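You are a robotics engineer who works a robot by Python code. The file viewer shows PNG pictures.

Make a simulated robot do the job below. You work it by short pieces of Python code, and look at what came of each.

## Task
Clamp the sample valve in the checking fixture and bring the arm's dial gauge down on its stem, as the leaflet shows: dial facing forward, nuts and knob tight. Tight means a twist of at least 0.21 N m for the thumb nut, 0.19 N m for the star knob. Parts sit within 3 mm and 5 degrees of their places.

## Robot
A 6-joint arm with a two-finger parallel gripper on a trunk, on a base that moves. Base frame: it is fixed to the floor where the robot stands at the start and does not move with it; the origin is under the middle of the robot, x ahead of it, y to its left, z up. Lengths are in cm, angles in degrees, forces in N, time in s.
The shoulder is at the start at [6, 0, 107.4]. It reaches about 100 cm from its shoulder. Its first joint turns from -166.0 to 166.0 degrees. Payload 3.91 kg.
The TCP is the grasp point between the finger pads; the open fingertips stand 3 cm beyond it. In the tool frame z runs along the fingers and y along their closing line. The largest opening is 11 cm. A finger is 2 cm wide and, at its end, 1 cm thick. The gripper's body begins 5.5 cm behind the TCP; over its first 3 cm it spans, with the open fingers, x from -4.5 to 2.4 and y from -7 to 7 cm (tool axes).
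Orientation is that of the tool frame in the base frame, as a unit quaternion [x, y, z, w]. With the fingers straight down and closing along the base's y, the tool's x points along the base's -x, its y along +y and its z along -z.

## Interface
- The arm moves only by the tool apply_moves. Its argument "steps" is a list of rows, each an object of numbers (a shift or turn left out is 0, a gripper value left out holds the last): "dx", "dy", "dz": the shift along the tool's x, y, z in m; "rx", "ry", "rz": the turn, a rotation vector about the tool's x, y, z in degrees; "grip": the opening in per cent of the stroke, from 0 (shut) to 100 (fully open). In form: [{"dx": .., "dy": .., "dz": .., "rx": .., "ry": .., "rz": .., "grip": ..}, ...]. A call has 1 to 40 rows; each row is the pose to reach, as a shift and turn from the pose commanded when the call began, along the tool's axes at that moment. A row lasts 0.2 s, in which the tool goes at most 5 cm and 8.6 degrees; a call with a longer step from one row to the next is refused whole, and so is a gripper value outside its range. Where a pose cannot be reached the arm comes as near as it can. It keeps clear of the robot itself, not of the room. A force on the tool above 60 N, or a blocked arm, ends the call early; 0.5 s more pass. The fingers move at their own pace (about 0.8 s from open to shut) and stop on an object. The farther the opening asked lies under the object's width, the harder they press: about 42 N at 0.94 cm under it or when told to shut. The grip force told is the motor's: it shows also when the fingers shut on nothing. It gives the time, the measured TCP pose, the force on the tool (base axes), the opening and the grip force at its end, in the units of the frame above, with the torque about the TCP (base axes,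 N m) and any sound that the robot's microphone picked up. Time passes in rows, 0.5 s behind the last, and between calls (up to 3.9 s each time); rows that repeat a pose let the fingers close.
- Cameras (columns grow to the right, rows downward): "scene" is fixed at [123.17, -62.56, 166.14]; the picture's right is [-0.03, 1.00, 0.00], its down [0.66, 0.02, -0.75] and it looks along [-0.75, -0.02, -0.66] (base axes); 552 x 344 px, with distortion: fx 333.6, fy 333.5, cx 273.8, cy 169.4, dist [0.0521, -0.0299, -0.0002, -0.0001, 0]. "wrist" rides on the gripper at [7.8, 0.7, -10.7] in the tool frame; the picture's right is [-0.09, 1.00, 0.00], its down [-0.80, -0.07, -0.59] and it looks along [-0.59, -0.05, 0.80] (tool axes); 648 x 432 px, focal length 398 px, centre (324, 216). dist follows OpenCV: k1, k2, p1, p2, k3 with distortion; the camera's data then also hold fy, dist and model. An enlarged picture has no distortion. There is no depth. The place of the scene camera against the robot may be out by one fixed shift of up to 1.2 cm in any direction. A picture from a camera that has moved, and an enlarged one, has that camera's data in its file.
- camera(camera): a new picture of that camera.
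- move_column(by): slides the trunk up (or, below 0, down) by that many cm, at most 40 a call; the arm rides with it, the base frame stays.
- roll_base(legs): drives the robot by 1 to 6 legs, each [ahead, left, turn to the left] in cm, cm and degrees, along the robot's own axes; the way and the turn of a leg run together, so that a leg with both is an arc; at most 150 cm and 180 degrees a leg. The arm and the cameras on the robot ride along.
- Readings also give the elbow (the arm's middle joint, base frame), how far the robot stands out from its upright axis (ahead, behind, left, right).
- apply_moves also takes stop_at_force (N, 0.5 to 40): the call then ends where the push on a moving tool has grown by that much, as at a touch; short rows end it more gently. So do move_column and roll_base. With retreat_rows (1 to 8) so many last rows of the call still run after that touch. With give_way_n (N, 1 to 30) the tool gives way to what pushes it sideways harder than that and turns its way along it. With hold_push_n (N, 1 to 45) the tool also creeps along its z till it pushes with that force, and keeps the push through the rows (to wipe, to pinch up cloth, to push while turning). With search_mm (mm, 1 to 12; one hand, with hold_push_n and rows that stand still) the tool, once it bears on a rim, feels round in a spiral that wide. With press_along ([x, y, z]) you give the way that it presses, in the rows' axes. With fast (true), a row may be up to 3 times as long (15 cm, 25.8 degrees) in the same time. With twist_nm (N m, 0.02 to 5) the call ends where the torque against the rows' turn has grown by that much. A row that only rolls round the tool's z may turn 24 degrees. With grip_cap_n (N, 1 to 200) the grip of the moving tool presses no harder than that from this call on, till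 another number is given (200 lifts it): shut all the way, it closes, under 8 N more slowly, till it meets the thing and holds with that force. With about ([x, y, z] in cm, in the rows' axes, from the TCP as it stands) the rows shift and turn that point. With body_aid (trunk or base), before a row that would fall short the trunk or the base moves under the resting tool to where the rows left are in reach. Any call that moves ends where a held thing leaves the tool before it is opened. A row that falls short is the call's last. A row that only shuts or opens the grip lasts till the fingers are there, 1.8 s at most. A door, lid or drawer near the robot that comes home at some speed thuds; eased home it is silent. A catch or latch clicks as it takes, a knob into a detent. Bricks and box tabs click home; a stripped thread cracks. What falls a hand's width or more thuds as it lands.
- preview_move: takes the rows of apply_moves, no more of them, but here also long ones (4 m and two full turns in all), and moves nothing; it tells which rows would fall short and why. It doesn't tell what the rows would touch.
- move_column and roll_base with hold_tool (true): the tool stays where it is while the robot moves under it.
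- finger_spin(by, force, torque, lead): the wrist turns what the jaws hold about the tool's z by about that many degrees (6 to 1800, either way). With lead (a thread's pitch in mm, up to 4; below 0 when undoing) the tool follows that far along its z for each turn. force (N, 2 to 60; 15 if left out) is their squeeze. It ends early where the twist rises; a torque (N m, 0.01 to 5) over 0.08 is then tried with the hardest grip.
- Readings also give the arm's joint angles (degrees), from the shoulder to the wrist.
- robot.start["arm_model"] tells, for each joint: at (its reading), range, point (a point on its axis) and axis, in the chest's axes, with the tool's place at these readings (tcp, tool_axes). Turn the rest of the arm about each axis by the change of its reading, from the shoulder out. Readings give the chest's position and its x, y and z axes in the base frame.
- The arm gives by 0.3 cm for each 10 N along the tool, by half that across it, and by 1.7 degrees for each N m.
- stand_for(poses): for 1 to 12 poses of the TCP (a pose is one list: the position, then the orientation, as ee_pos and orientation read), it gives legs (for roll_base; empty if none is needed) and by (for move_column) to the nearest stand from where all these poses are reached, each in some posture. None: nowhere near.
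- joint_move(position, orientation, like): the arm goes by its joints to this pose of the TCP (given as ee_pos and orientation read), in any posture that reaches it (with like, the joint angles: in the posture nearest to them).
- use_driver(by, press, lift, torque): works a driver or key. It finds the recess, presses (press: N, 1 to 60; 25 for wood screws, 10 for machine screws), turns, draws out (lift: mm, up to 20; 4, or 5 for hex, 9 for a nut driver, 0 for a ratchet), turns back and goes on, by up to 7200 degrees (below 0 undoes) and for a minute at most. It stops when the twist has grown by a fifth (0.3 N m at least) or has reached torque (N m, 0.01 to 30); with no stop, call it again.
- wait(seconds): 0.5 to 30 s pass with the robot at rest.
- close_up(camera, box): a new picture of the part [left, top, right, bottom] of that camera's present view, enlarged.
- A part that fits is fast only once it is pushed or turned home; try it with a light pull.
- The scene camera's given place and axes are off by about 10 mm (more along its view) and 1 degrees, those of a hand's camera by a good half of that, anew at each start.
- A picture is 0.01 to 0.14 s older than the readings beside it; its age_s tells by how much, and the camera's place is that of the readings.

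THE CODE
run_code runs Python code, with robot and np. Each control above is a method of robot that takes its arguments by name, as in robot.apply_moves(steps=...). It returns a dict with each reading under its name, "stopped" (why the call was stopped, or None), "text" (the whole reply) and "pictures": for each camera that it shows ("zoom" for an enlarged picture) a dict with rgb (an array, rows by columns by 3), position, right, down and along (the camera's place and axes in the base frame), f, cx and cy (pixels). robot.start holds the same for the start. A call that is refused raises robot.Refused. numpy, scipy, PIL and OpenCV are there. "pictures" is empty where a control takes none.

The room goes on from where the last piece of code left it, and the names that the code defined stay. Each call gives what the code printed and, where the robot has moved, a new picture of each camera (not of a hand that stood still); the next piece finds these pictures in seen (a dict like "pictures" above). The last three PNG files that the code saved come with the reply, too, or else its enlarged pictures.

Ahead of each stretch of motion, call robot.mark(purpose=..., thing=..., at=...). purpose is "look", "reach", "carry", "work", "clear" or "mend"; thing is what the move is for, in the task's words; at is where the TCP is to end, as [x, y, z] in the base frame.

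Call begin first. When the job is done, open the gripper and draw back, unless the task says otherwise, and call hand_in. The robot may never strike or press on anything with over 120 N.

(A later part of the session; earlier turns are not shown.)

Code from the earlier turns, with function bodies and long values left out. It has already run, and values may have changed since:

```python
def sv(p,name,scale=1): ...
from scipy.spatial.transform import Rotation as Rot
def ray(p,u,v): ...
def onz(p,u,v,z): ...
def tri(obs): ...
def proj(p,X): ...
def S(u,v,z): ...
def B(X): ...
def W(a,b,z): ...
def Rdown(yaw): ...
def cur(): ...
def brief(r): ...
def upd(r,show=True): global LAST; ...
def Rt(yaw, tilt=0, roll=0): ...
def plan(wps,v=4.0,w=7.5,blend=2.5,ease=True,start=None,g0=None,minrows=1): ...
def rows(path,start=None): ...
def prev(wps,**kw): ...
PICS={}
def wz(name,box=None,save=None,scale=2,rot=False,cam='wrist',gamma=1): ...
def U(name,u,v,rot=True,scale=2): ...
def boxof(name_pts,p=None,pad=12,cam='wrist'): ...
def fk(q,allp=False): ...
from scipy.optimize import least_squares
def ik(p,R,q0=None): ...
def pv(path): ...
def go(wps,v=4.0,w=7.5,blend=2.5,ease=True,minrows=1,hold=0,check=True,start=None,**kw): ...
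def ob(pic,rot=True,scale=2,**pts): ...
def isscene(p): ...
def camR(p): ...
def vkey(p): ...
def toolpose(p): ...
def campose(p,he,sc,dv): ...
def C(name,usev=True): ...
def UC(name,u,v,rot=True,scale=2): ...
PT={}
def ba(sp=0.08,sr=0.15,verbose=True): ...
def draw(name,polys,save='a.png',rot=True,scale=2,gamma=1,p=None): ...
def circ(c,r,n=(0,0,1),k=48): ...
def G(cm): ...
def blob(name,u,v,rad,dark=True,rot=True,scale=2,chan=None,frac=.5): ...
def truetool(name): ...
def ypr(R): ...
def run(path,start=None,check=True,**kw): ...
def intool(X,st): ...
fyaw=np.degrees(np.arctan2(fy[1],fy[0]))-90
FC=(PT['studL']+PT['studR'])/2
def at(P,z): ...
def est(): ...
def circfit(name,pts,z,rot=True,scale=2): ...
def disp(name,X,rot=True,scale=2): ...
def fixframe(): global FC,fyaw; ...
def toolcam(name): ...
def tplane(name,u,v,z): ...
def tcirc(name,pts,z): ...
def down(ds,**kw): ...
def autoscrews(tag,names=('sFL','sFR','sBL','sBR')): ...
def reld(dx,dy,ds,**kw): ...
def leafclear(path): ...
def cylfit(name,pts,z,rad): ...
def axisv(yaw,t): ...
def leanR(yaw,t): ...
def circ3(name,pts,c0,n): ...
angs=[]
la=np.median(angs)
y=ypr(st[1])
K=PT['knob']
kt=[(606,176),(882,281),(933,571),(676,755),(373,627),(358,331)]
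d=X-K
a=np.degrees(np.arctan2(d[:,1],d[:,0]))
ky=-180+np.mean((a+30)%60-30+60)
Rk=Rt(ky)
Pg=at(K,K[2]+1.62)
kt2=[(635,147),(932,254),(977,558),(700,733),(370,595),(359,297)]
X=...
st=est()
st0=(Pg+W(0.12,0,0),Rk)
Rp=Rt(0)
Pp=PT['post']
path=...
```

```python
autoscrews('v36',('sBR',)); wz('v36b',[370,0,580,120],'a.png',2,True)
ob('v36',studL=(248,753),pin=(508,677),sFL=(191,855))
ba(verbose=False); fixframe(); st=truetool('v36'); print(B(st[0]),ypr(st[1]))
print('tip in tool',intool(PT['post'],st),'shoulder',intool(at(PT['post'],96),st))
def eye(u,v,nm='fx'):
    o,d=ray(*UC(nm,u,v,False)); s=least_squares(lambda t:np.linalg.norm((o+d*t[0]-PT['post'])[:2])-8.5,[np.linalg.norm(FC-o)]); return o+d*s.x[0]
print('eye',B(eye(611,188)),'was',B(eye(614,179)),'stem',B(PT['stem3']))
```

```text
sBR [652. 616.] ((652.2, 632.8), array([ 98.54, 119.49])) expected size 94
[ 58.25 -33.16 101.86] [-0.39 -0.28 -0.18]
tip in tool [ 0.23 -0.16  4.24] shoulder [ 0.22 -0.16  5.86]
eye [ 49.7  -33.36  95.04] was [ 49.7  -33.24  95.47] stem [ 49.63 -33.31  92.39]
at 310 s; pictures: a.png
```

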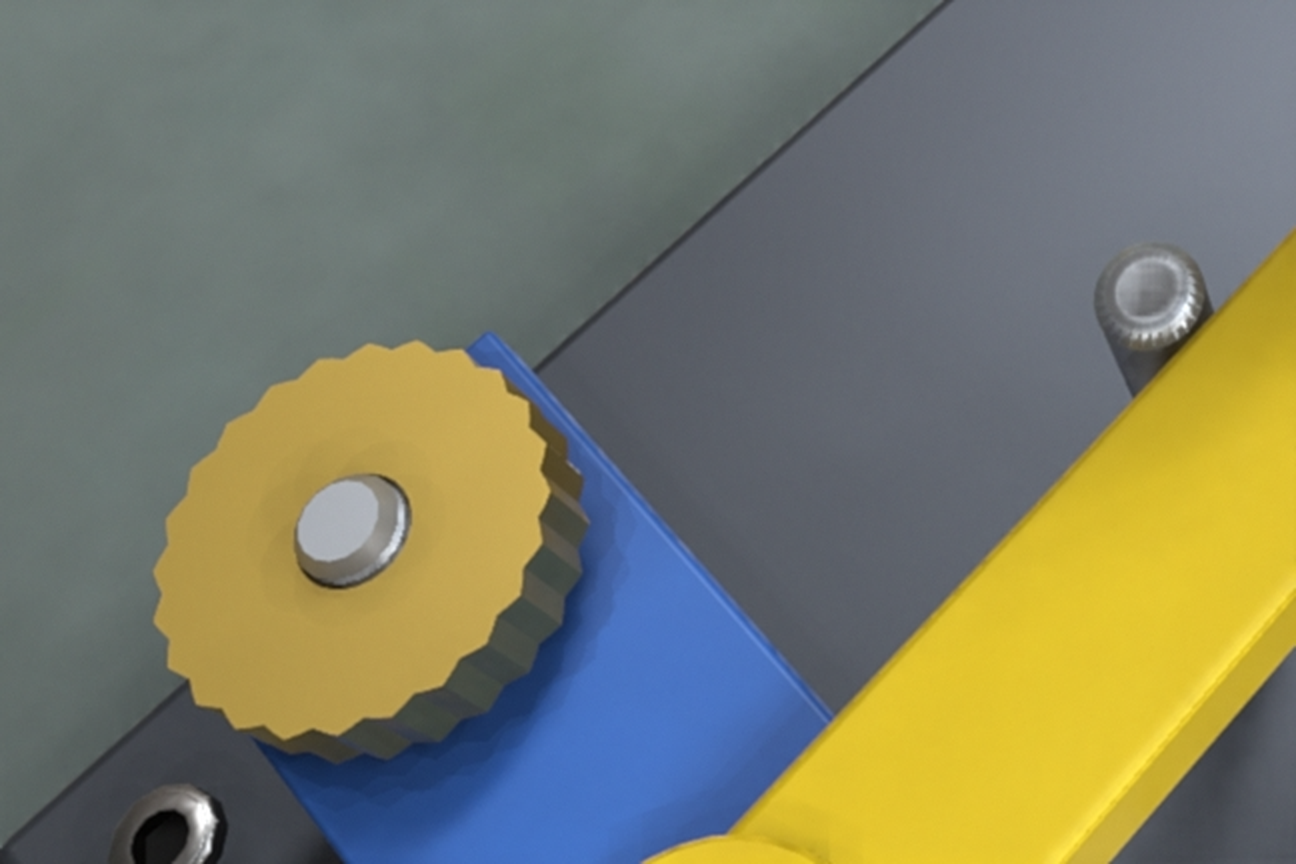

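```python
robot.mark(purpose='carry',thing='star knob',at=list(at(PT['post'],100.3)))
r=reld(0.16,-0.17,[0.05,0.2,0.4,0.6,0.8,1.0,1.2,1.35,1.5,1.6,1.7,1.8,1.9,2.0,2.1],stop_at_force=5)
wz('v37',None,'a.png',2,True)
wz('v37a',[225,115,425,255],'b.png',2,True)
wz('fx',[245,100,337,163],'c.png',2,False,cam='scene')
```

```text
time_s=312.6; ee_pos=[17.59, -64.85, 100.33]; orientation=[0.004, 1.0, -0.001, -0.004]; contact_force=[-0.6, 0.4, -1.3]; wrist_torque=[0.06, -0.01, -0.02]; grip_width=3.85; finger_force=41.6; joint angles=[11.4, 32.1, 0.0, 94.8, -0.4, 53.1, -56.1]; stopped=stopped in row 10: the force on the tool changed by as much as was asked; the commanded pose now lies on the row's line, as far along as the tool got
   bench [ 58.29 -33.42 100.33]
    joints allow a turn about the tool's z of: [230.0, -110.0] | stopped in row 10: the force on the tool changed by as much as was asked; the commanded pose now lies on the row's line, as far along as the tool got
at 313 s; pictures: scene, wrist, a.png, b.png, c.png
```

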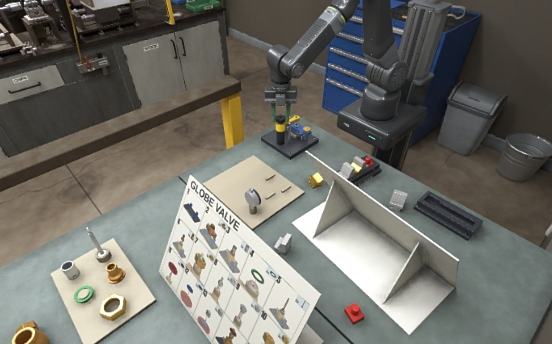

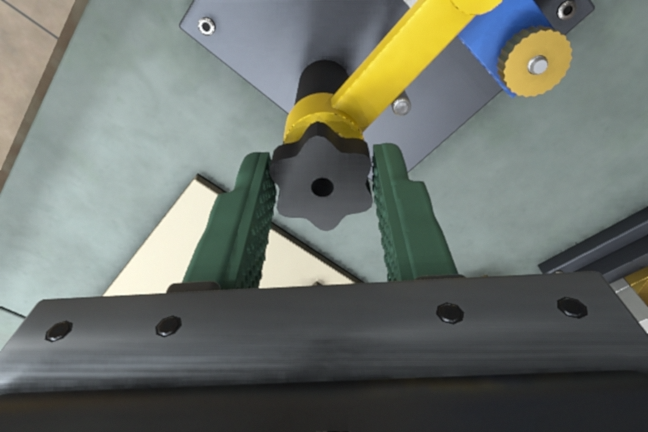

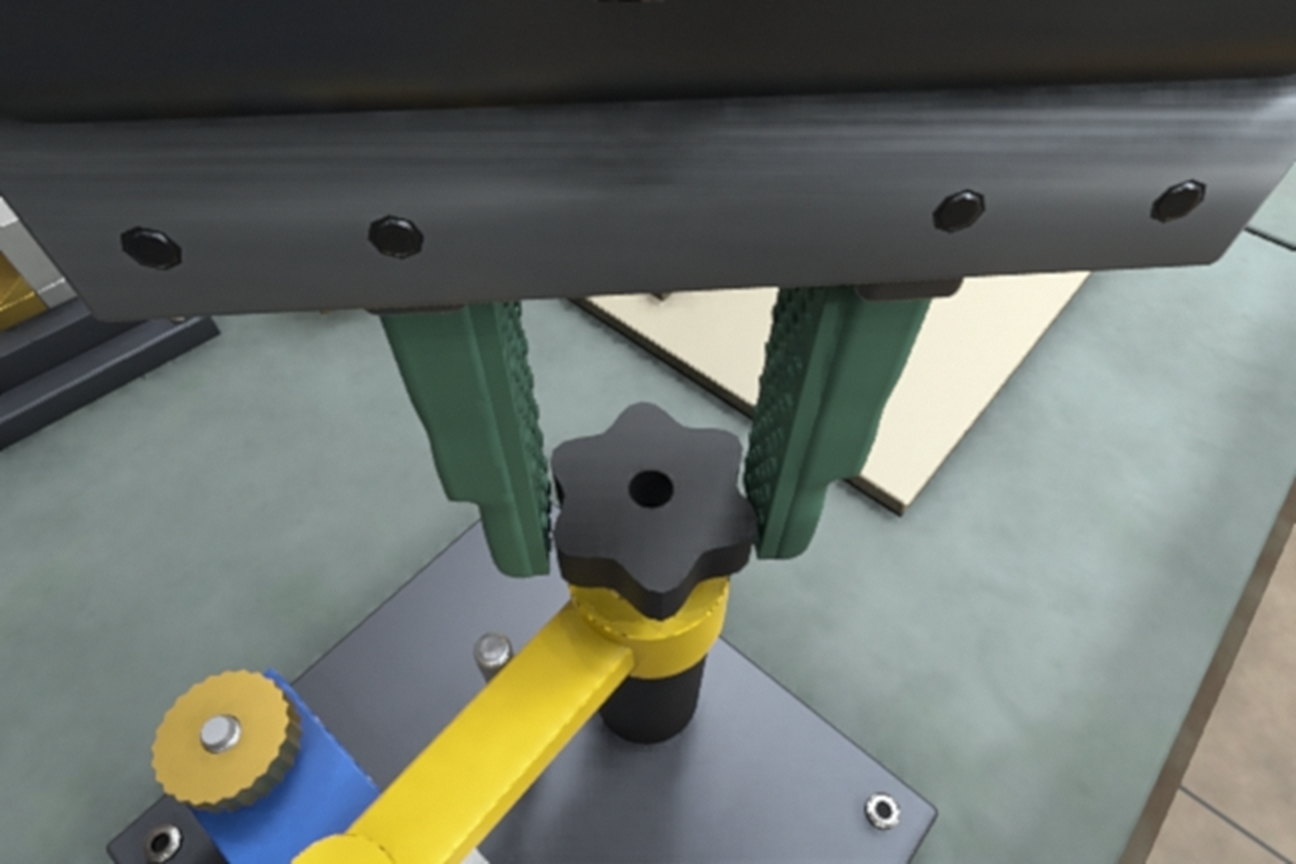

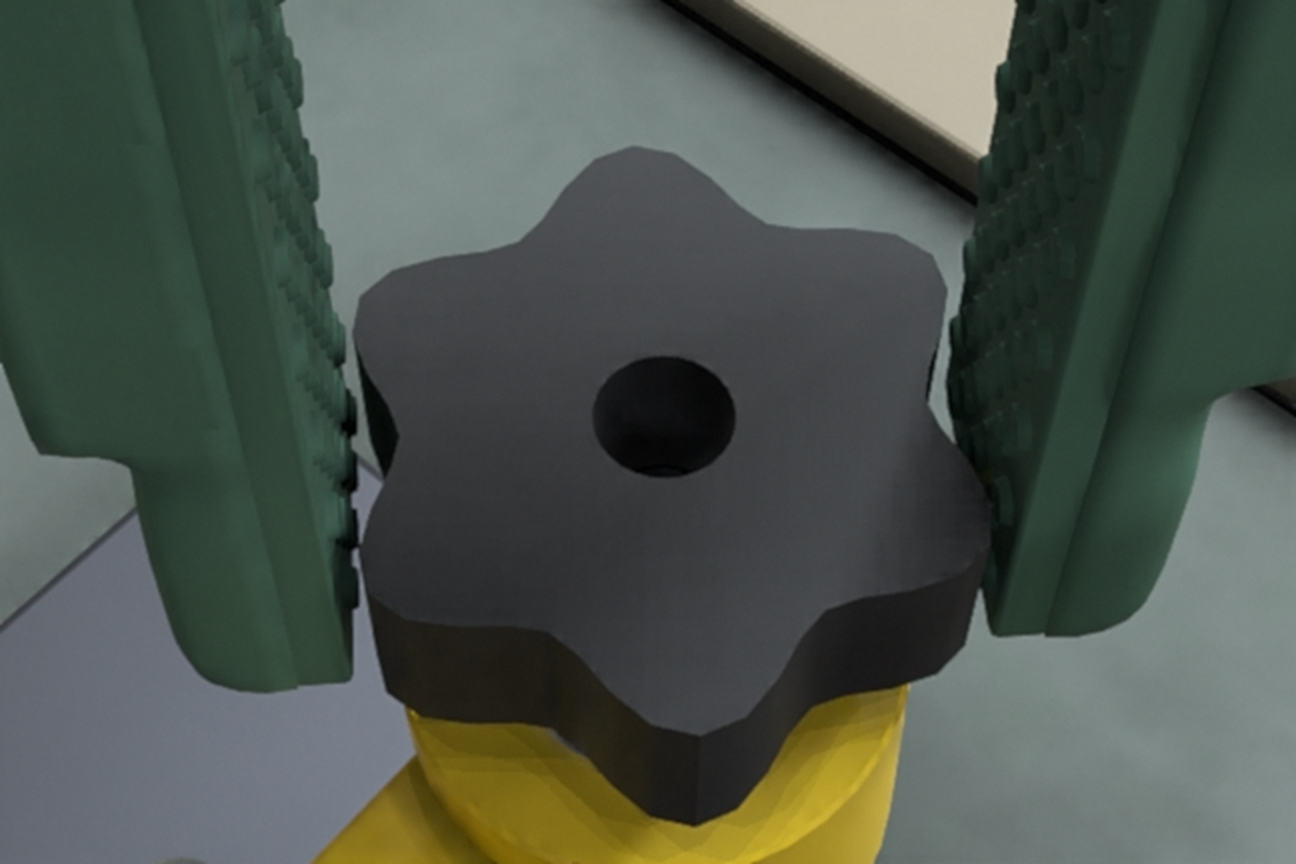

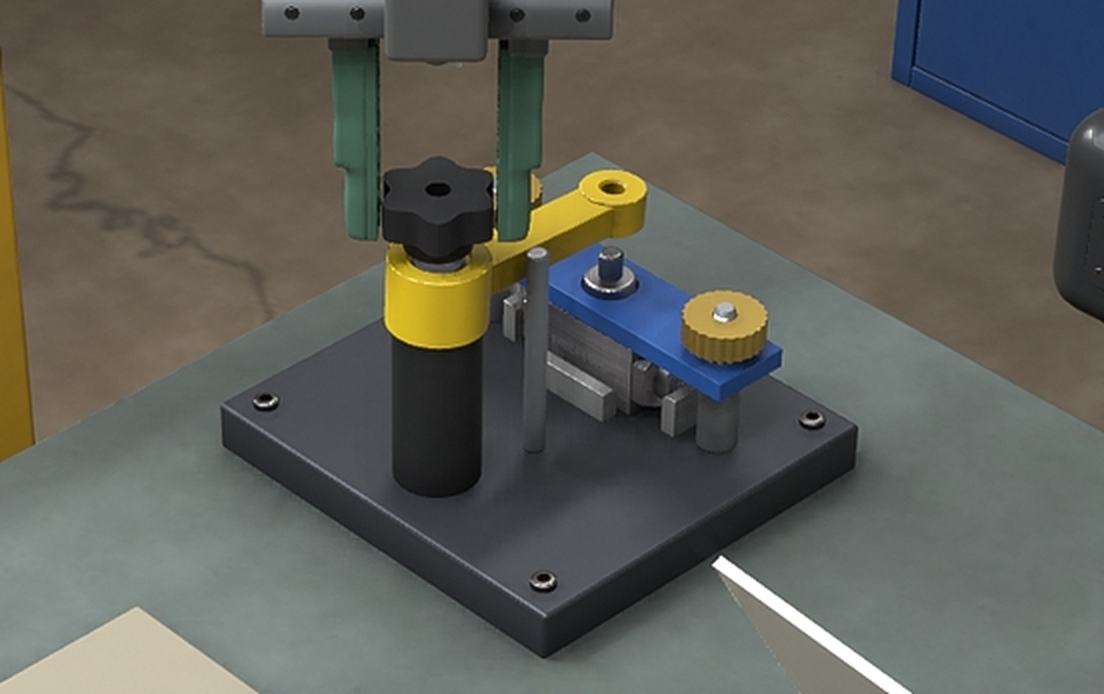

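```python
robot.mark(purpose='work',thing='star knob',at=list(at(PT['post'],99.85)))
r=upd(robot.finger_spin(by=1800,force=15,torque=0.28,lead=1.25))
wz('v38',None,'a.png',2,True)
wz('v38a',[225,115,425,255],'b.png',2,True)
wz('fx',[245,100,337,163],'c.png',2,False,cam='scene')
```

```text
time_s=377.1; ee_pos=[17.63, -64.79, 100.07]; orientation=[0.965, -0.263, -0.005, 0.0]; contact_force=[0.0, -0.2, -0.3]; wrist_torque=[0.03, 0.02, 0.01]; grip_width=5.94; finger_force=0.0; joint angles=[11.4, 32.5, 0.0, 94.9, -0.5, 52.9, 154.1]; stopped=None
   bench [ 58.28 -33.35 100.07]
    mean force: [-0.39, -0.03, -0.05] | fingers rolled: 1110.0 | strokes: 7
at 377 s; pictures: scene, wrist, a.png, b.png, c.png
```

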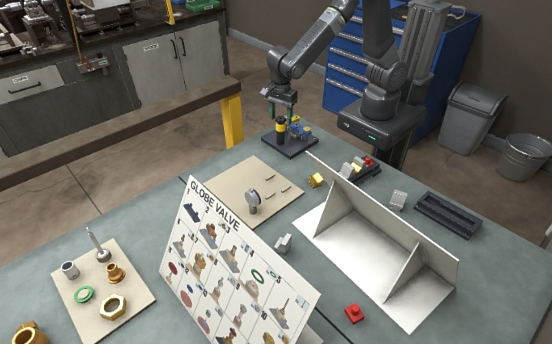

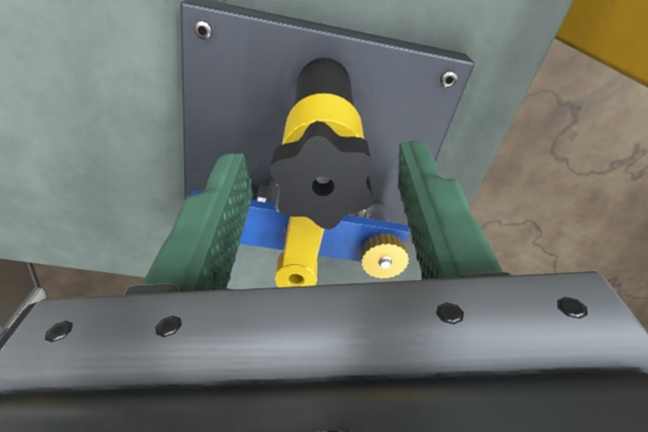

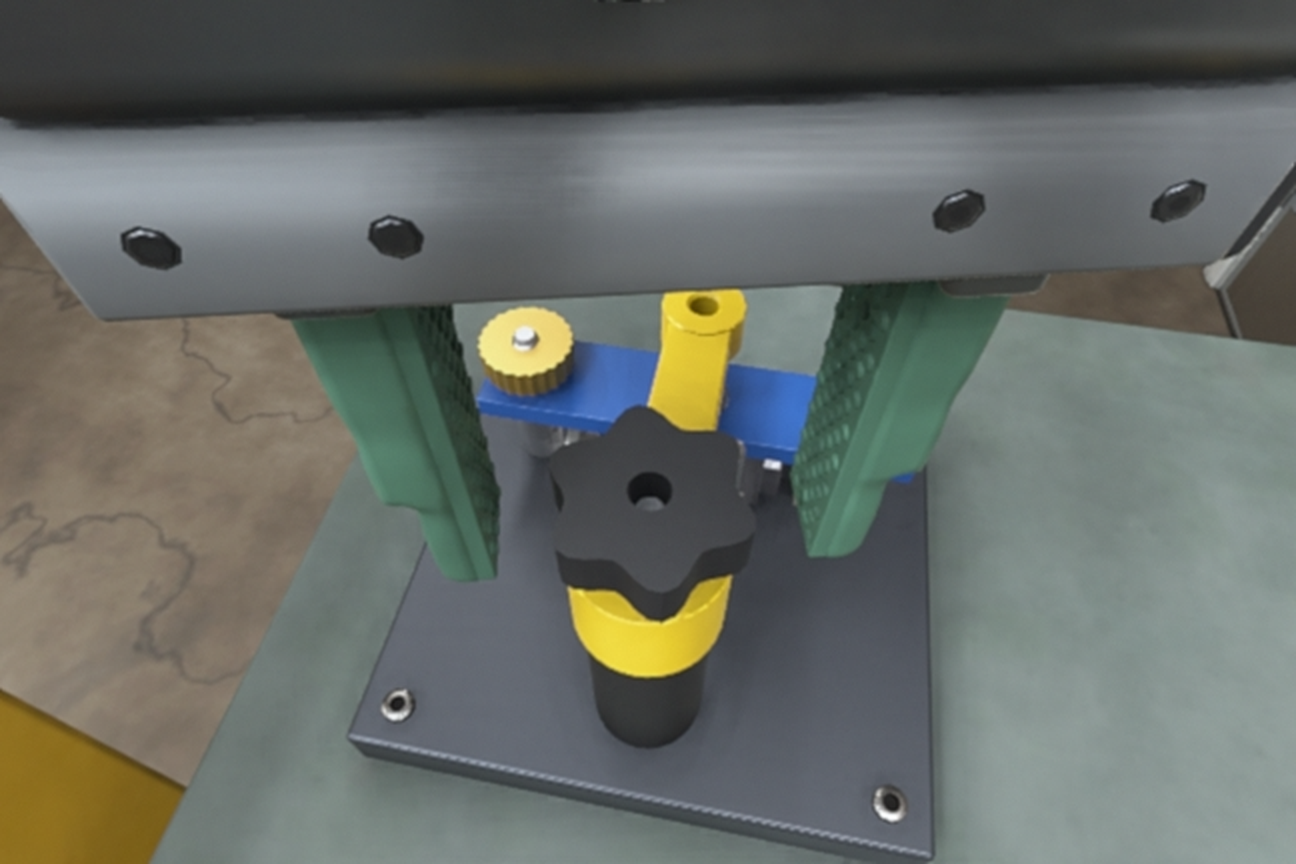

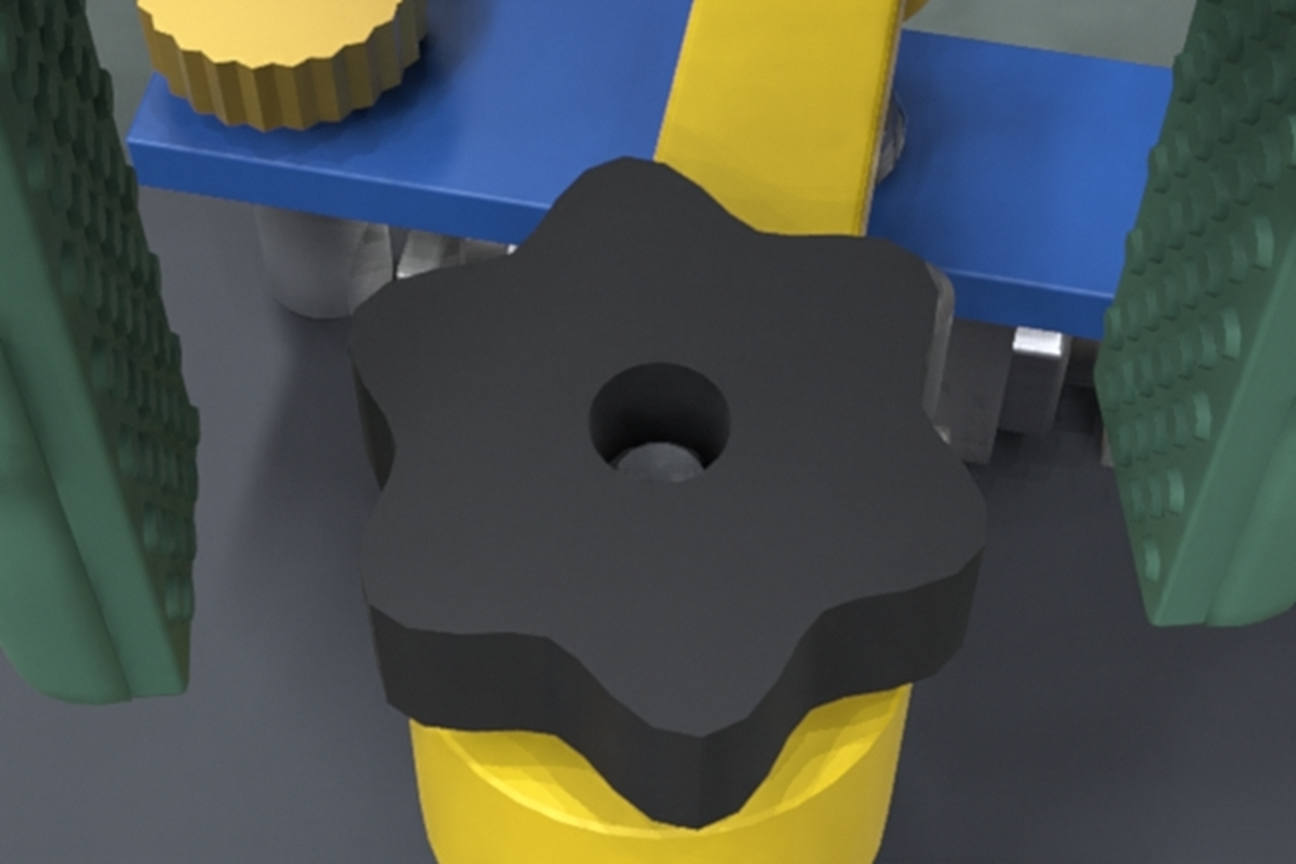

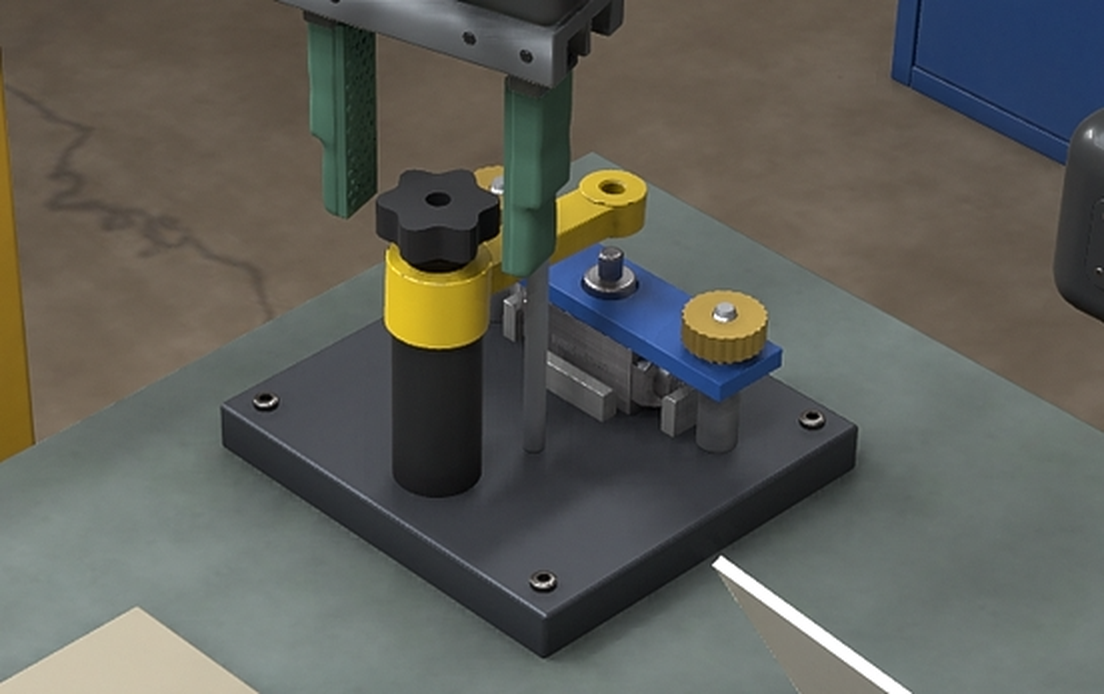

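```python
robot.mark(purpose='work',thing='star knob',at=list(at(PT['post'],99.9)))
r=upd(robot.finger_spin(by=900,force=15,torque=0.28,lead=1.25))
wz('v39',None,'a.png',2,True)
wz('v39a',[225,115,425,255],'b.png',2,True)
wz('fx',[245,100,337,163],'c.png',2,False,cam='scene')
```

```text
time_s=414.2; ee_pos=[17.65, -64.77, 100.06]; orientation=[0.929, 0.369, -0.007, -0.003]; contact_force=[0.1, 0.3, -0.2]; wrist_torque=[-0.02, -0.01, -0.04]; grip_width=6.05; finger_force=0.1; joint angles=[11.2, 32.5, 0.0, 95.0, -1.0, 52.9, 80.6]; stopped=the twist at the wrist rose to the torque asked for
   bench [ 58.28 -33.32 100.06]
    mean force: [0.31, -0.04, -0.41] | fingers rolled: 301.0 | strokes: 4 | stopped: the twist at the wrist rose to the torque asked for
at 414 s; pictures: scene, wrist, a.png, b.png, c.png
```

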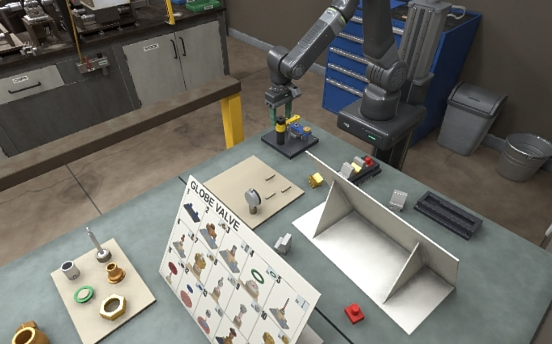

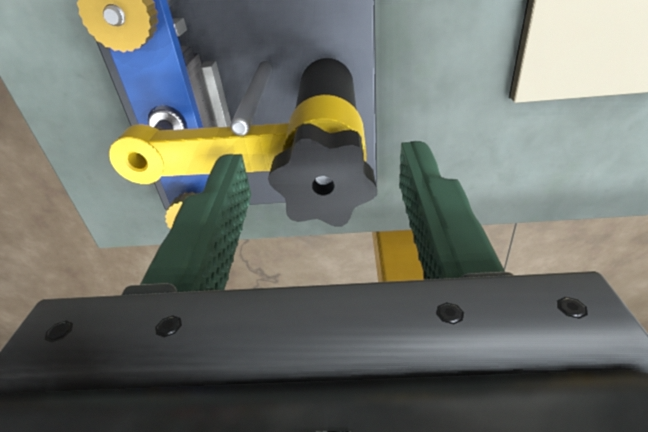

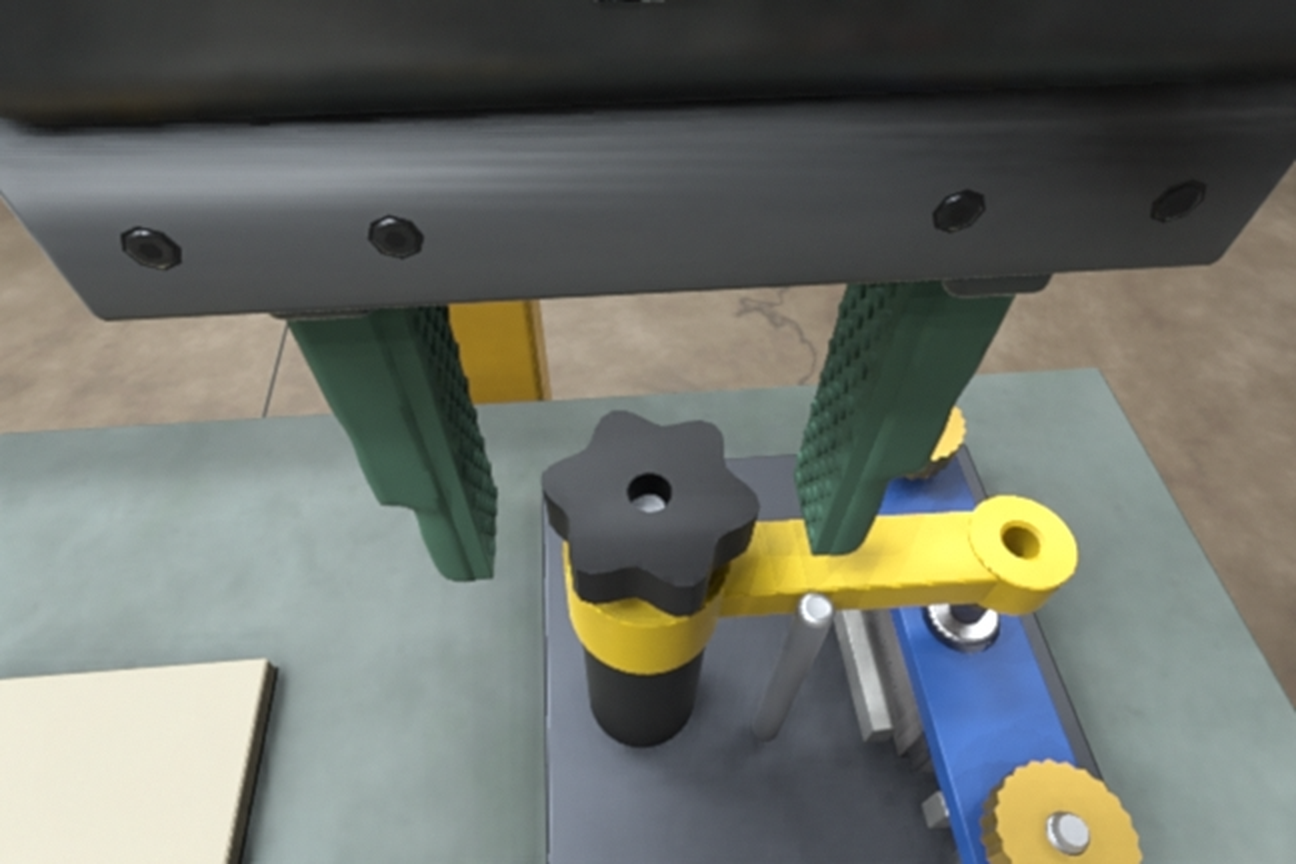

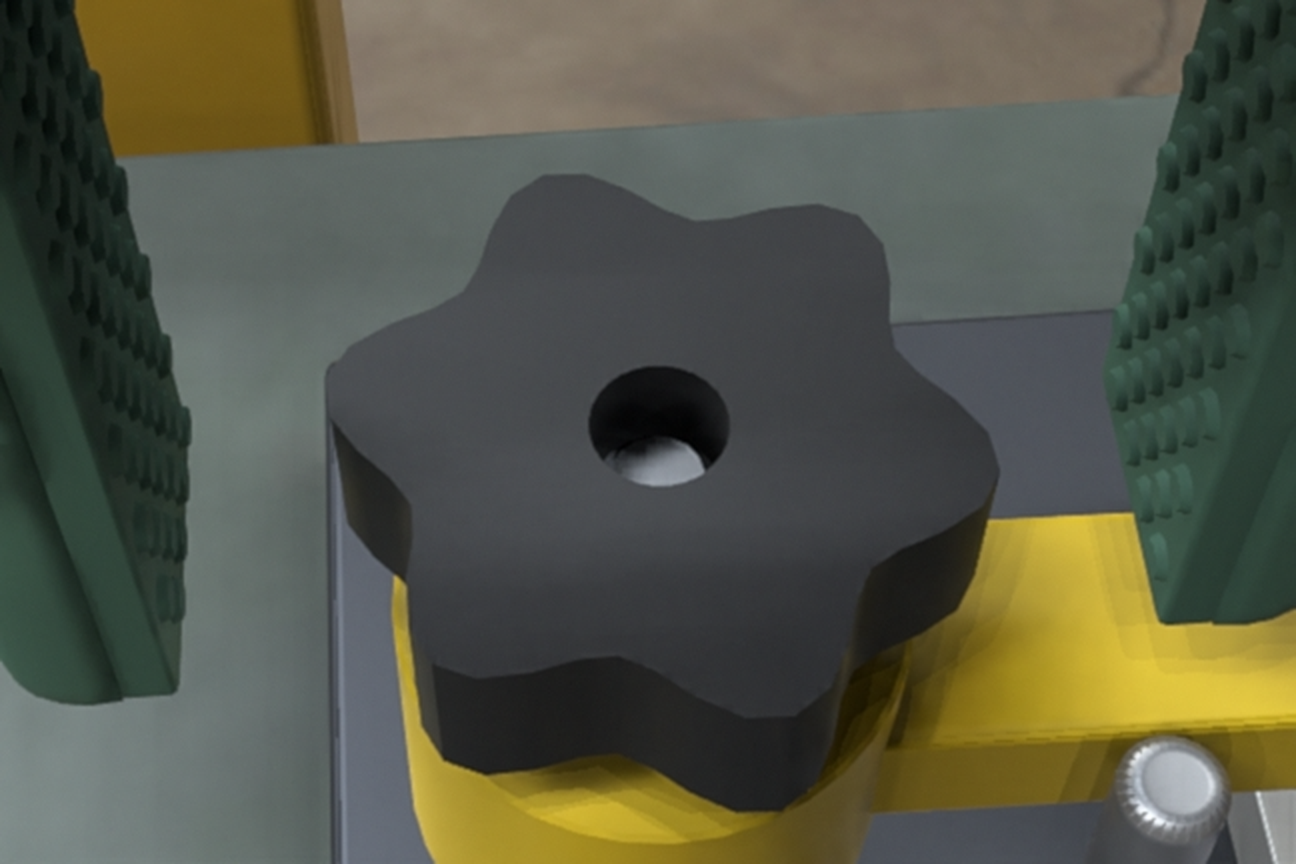

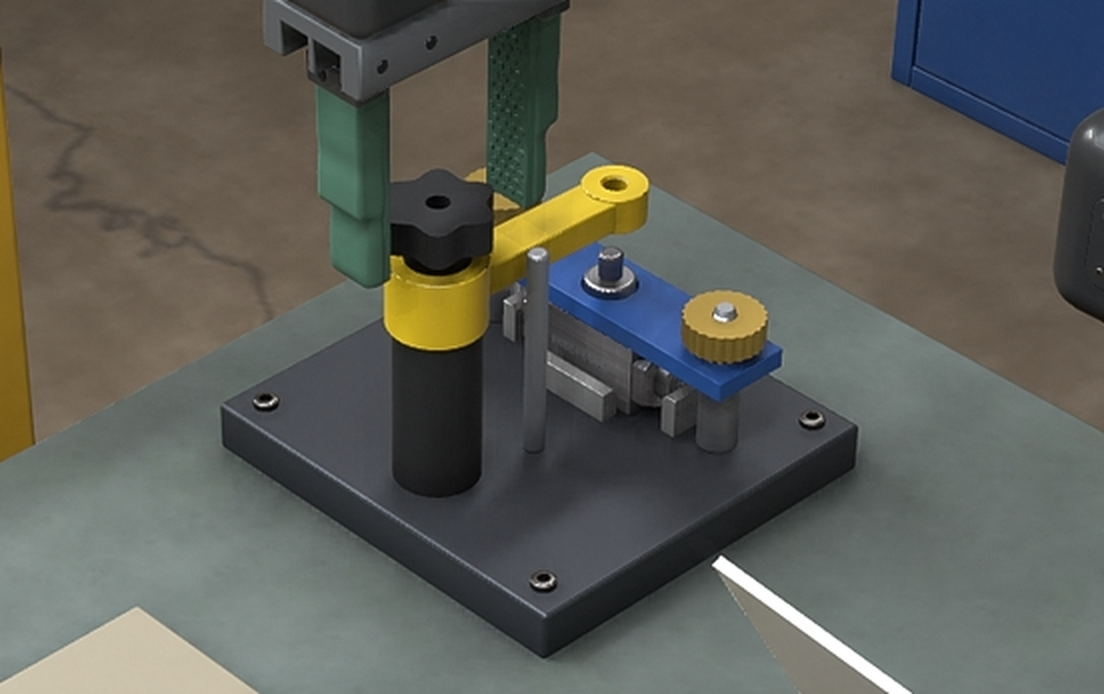

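```python
wz('v39b',[85,105,265,225],'a.png',2,True); wz('v39c',[60,0,168,72],'b.png',2,True); PICS['fx39']=PICS['fx']
T25={0:(700,347),1:(922,376),2:(1038,479),3:(1015,603),4:(881,705),5:(689,753),6:(500,736),7:(364,657),8:(346,534),9:(471,410)}
TA2={0:(591,249),1:(693,283),2:(747,360),3:(731,447),7:(392,428),8:(407,339),9:(482,270)}
def tickpt(c,R,rad,k):  # gauge frame: x into the dial, y to the viewer's left, z up
    a=np.radians(36*k); return c+R.apply([0,-rad*np.sin(a),rad*np.cos(a)])
def dialfit(views,x0,rad=None):
    def f(x):
        R=Rot.from_euler('ZYX',x[3:6],degrees=True); res=[]
        for cam,nm,T in views:
            for k,uv in T.items():
                _,a,b=U(nm,*uv); res+=list(proj(cam,tickpt(x[:3],R,rad or x[6],k))-[a,b])
        return res
    s=least_squares(f,x0); return s.x,np.sqrt(np.mean(s.fun**2))
x,e=dialfit([(C('v25g'),'v25g',T25),(C('tA2'),'tA2',TA2)],np.r_[PT['dial'],-47,0,0,2.3]); print(B(x[:3]),x[3:],e)
GC=x[:3];GR=Rot.from_euler('ZYX',x[3:6],degrees=True);TR=x[6]
print('top pin in gauge frame',GR.inv().apply(PT['gtop']-GC))
gx=GR.apply([1,0,0]); Gp=lambda *v: GC+GR.apply(v)
pl=[circ(Gp(0,0,0),2.6,gx),circ(Gp(0.6,0,0),2.68,gx),(circ(Gp(2.1,0,0),2.6,gx),(0,255,0)),(circ(Gp(1.2,0,-3.0),1.15),(0,0,255)),(circ(at(Gp(1.2,0,0),86.1),1.15),(0,0,255))]
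draw('v25g',pl,'c.png')
```

```text
[ 87.38 -14.53  92.29] [-46.11  -1.31  -0.1    2.38] 0.597448022349939
top pin in gauge frame [ 1.31 -0.02  3.62]
at 414 s; pictures: a.png, b.png, c.png
```

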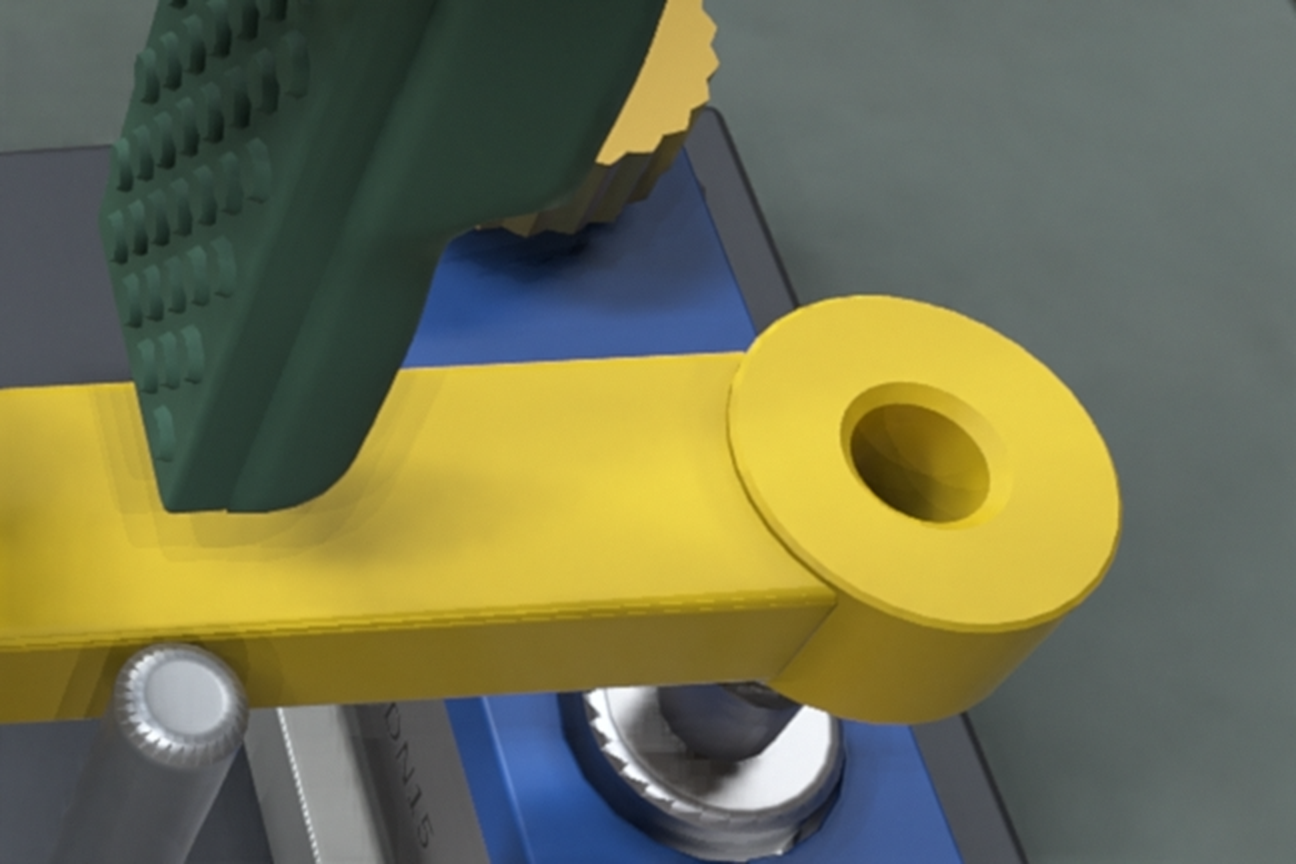

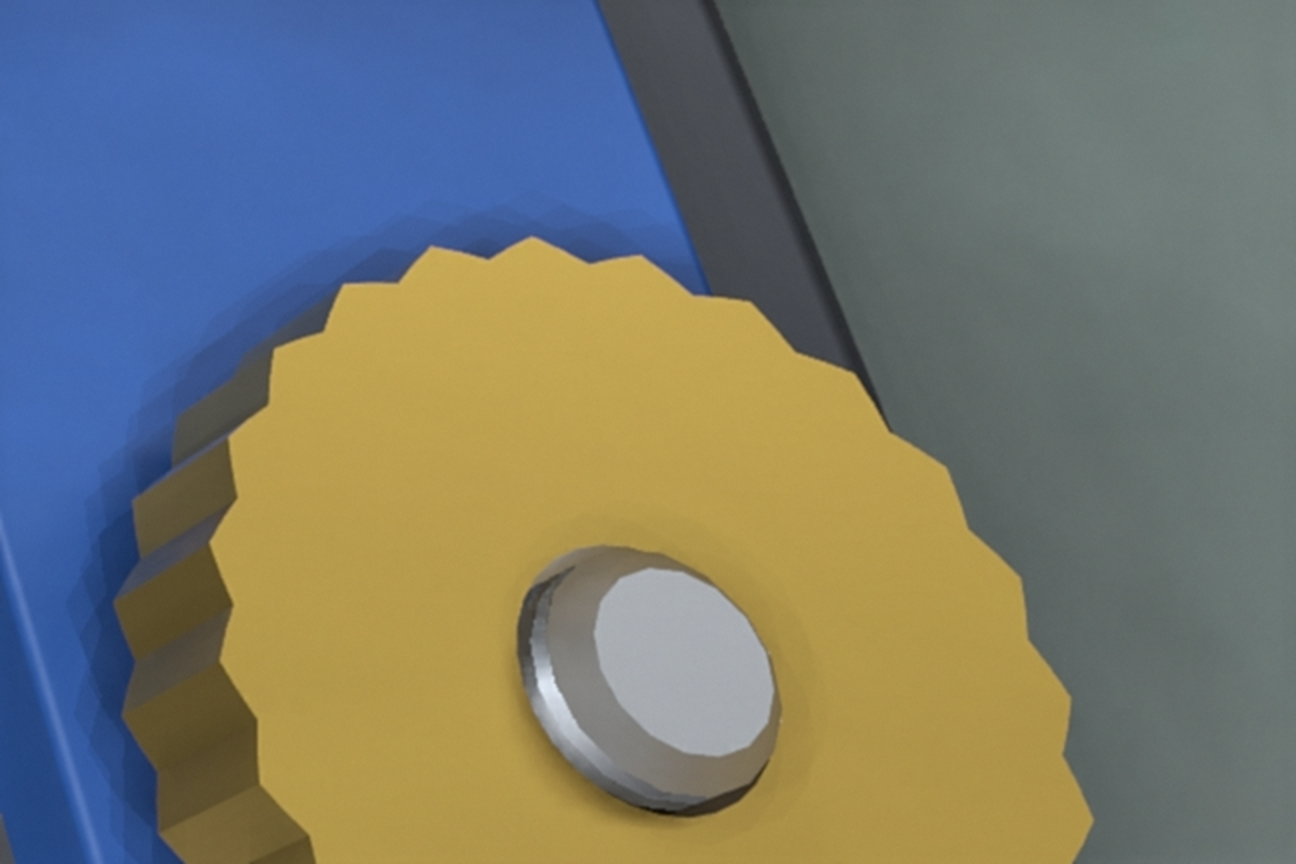

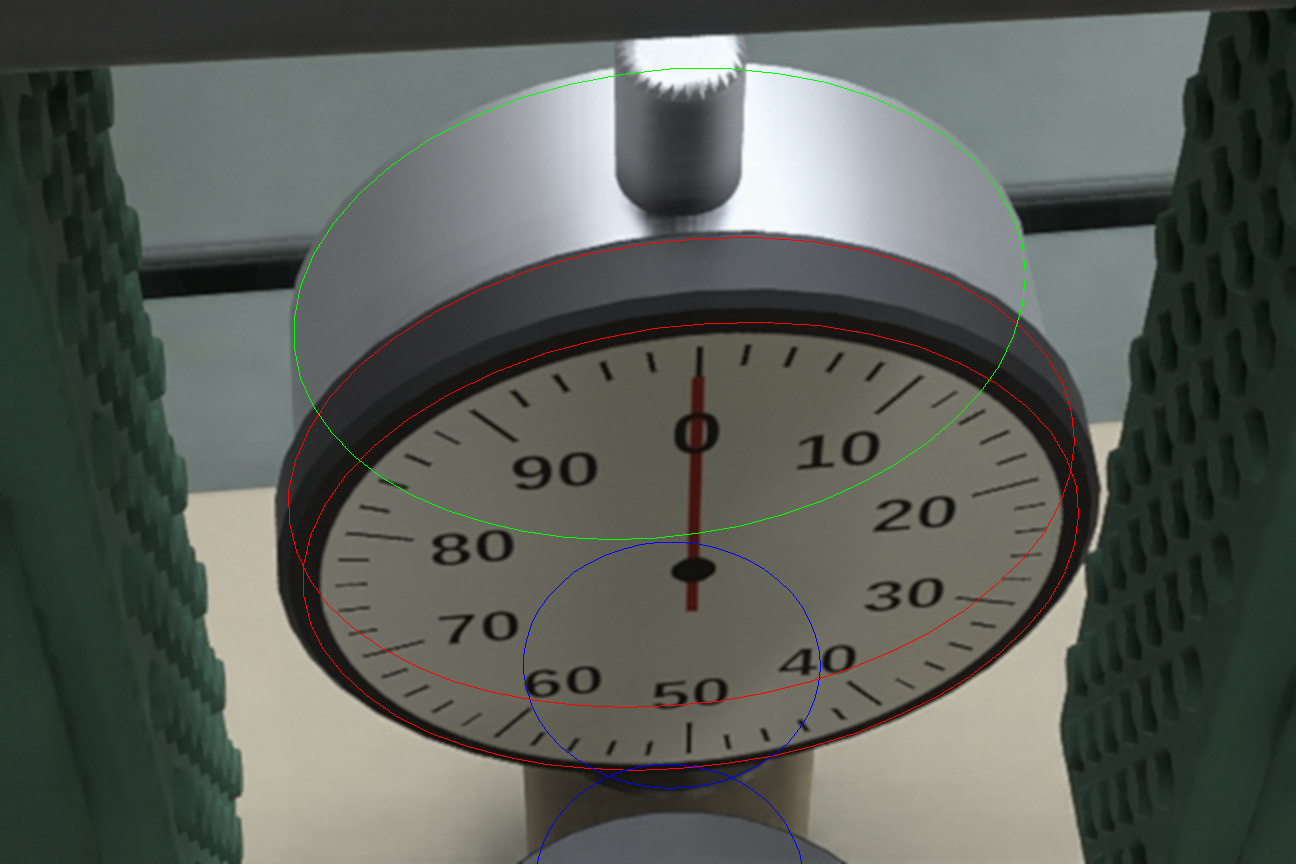

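```python
ob('v39b',eye=(926,455),pin=(186,696)); ob('v39c',studL=(685,663)); ob('fx39',False,eye=(615,184),studL=(725,309),pin=(538,254),sFL=(812,417),sBL=(542,578),sBR=(265,399),stem3=(611,253))
ba(verbose=False); fixframe(); print('eye',B(PT['eye']),'stem',B(PT['stem3']),'FC',B(FC),fyaw, np.linalg.norm((PT['eye']-PT['post'])[:2]))
print(circfit('v39b',[(851,445),(900,403),(990,480),(940,523)],PT['eye'][2]-.08)[:2])
st=truetool('v39'); y=ypr(st[1]); print(B(st[0]),y); st=(st[0],Rt(y[0],y[1]*.8,y[2]*.8))
x,e=dialfit([(C('v25g'),'v25g',T25),(C('tA2'),'tA2',TA2)],np.r_[PT['dial'],-47,0,0,2.3]); print(B(x[:3]),x[3:],e)
GC=x[:3];GR=Rot.from_euler('ZYX',x[3:6],degrees=True);TR=x[6]
Rg=GR*Rot.from_quat([0,1,0,0]); Pg=Gp(1.65,0,2.0); print(B(Pg),ypr(Rg))
robot.mark(purpose='reach',thing='dial gauge',at=list(Pg))
path=plan([(at(st[0],104),st[1],G(7.0)),(W(76,-22,105.5),Rt(-80)),(Gp(1.65,0,11),Rg),(Gp(1.65,0,6.5),None)],start=st,blend=3,w=8.3)
print(leafclear(path),leafclear([(Pg,Rg,None)]))
r=run(path,st)
wz('v40',None,'a.png',2,True)
wz('v40a',[225,75,425,235],'b.png',2,True)
wz('gs',[225,165,290,222],'c.png',2,False,cam='scene')
```

```text
eye [ 49.67 -33.21  95.3 ] stem [ 49.62 -33.31  92.38] FC [ 49.68 -33.31  92.79] -46.05331405216575 8.523234511174213
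(array([ 11.65, -58.6 ,  95.22]), np.float64(0.42545151317644736))
[ 58.15 -33.51  99.99] [-136.57    0.68   -0.58]
[ 87.37 -14.53  92.31] [-46.11  -1.33  -0.1    2.38] 0.5993171684956718
[ 88.97 -14.56  94.34] [-46.11   1.33  -0.1 ]
(array([28. , 27.3, 24.9, 22.4, 20.1, 18. , 16.1, 14.5, 13.2, 12.1, 11.5, 10.8,  9.2,  7.2,  6.3]), array([-8.11, 65.54,  0.  , 33.13, -0.27, 79.93,  8.84])) (array([3.5]), array([-8.09, 68.29,  0.  , 34.87, -0.28, 75.44,  8.84]))
time_s=418.4; ee_pos=[52.74, -73.29, 98.89]; orientation=[0.393, 0.919, -0.007, 0.008]; contact_force=[0.5, 0.1, 0.1]; wrist_torque=[0.01, -0.06, -0.04]; grip_width=7.05; finger_force=0.1; joint angles=[-8.2, 66.0, 0.0, 31.7, -0.5, 81.1, 9.0]; stopped=None
   bench [ 89.12 -14.53  98.89]
    joints allow a turn about the tool's z of: [160.0, -180.0]
at 418 s; pictures: scene, wrist, a.png, b.png, c.png
```

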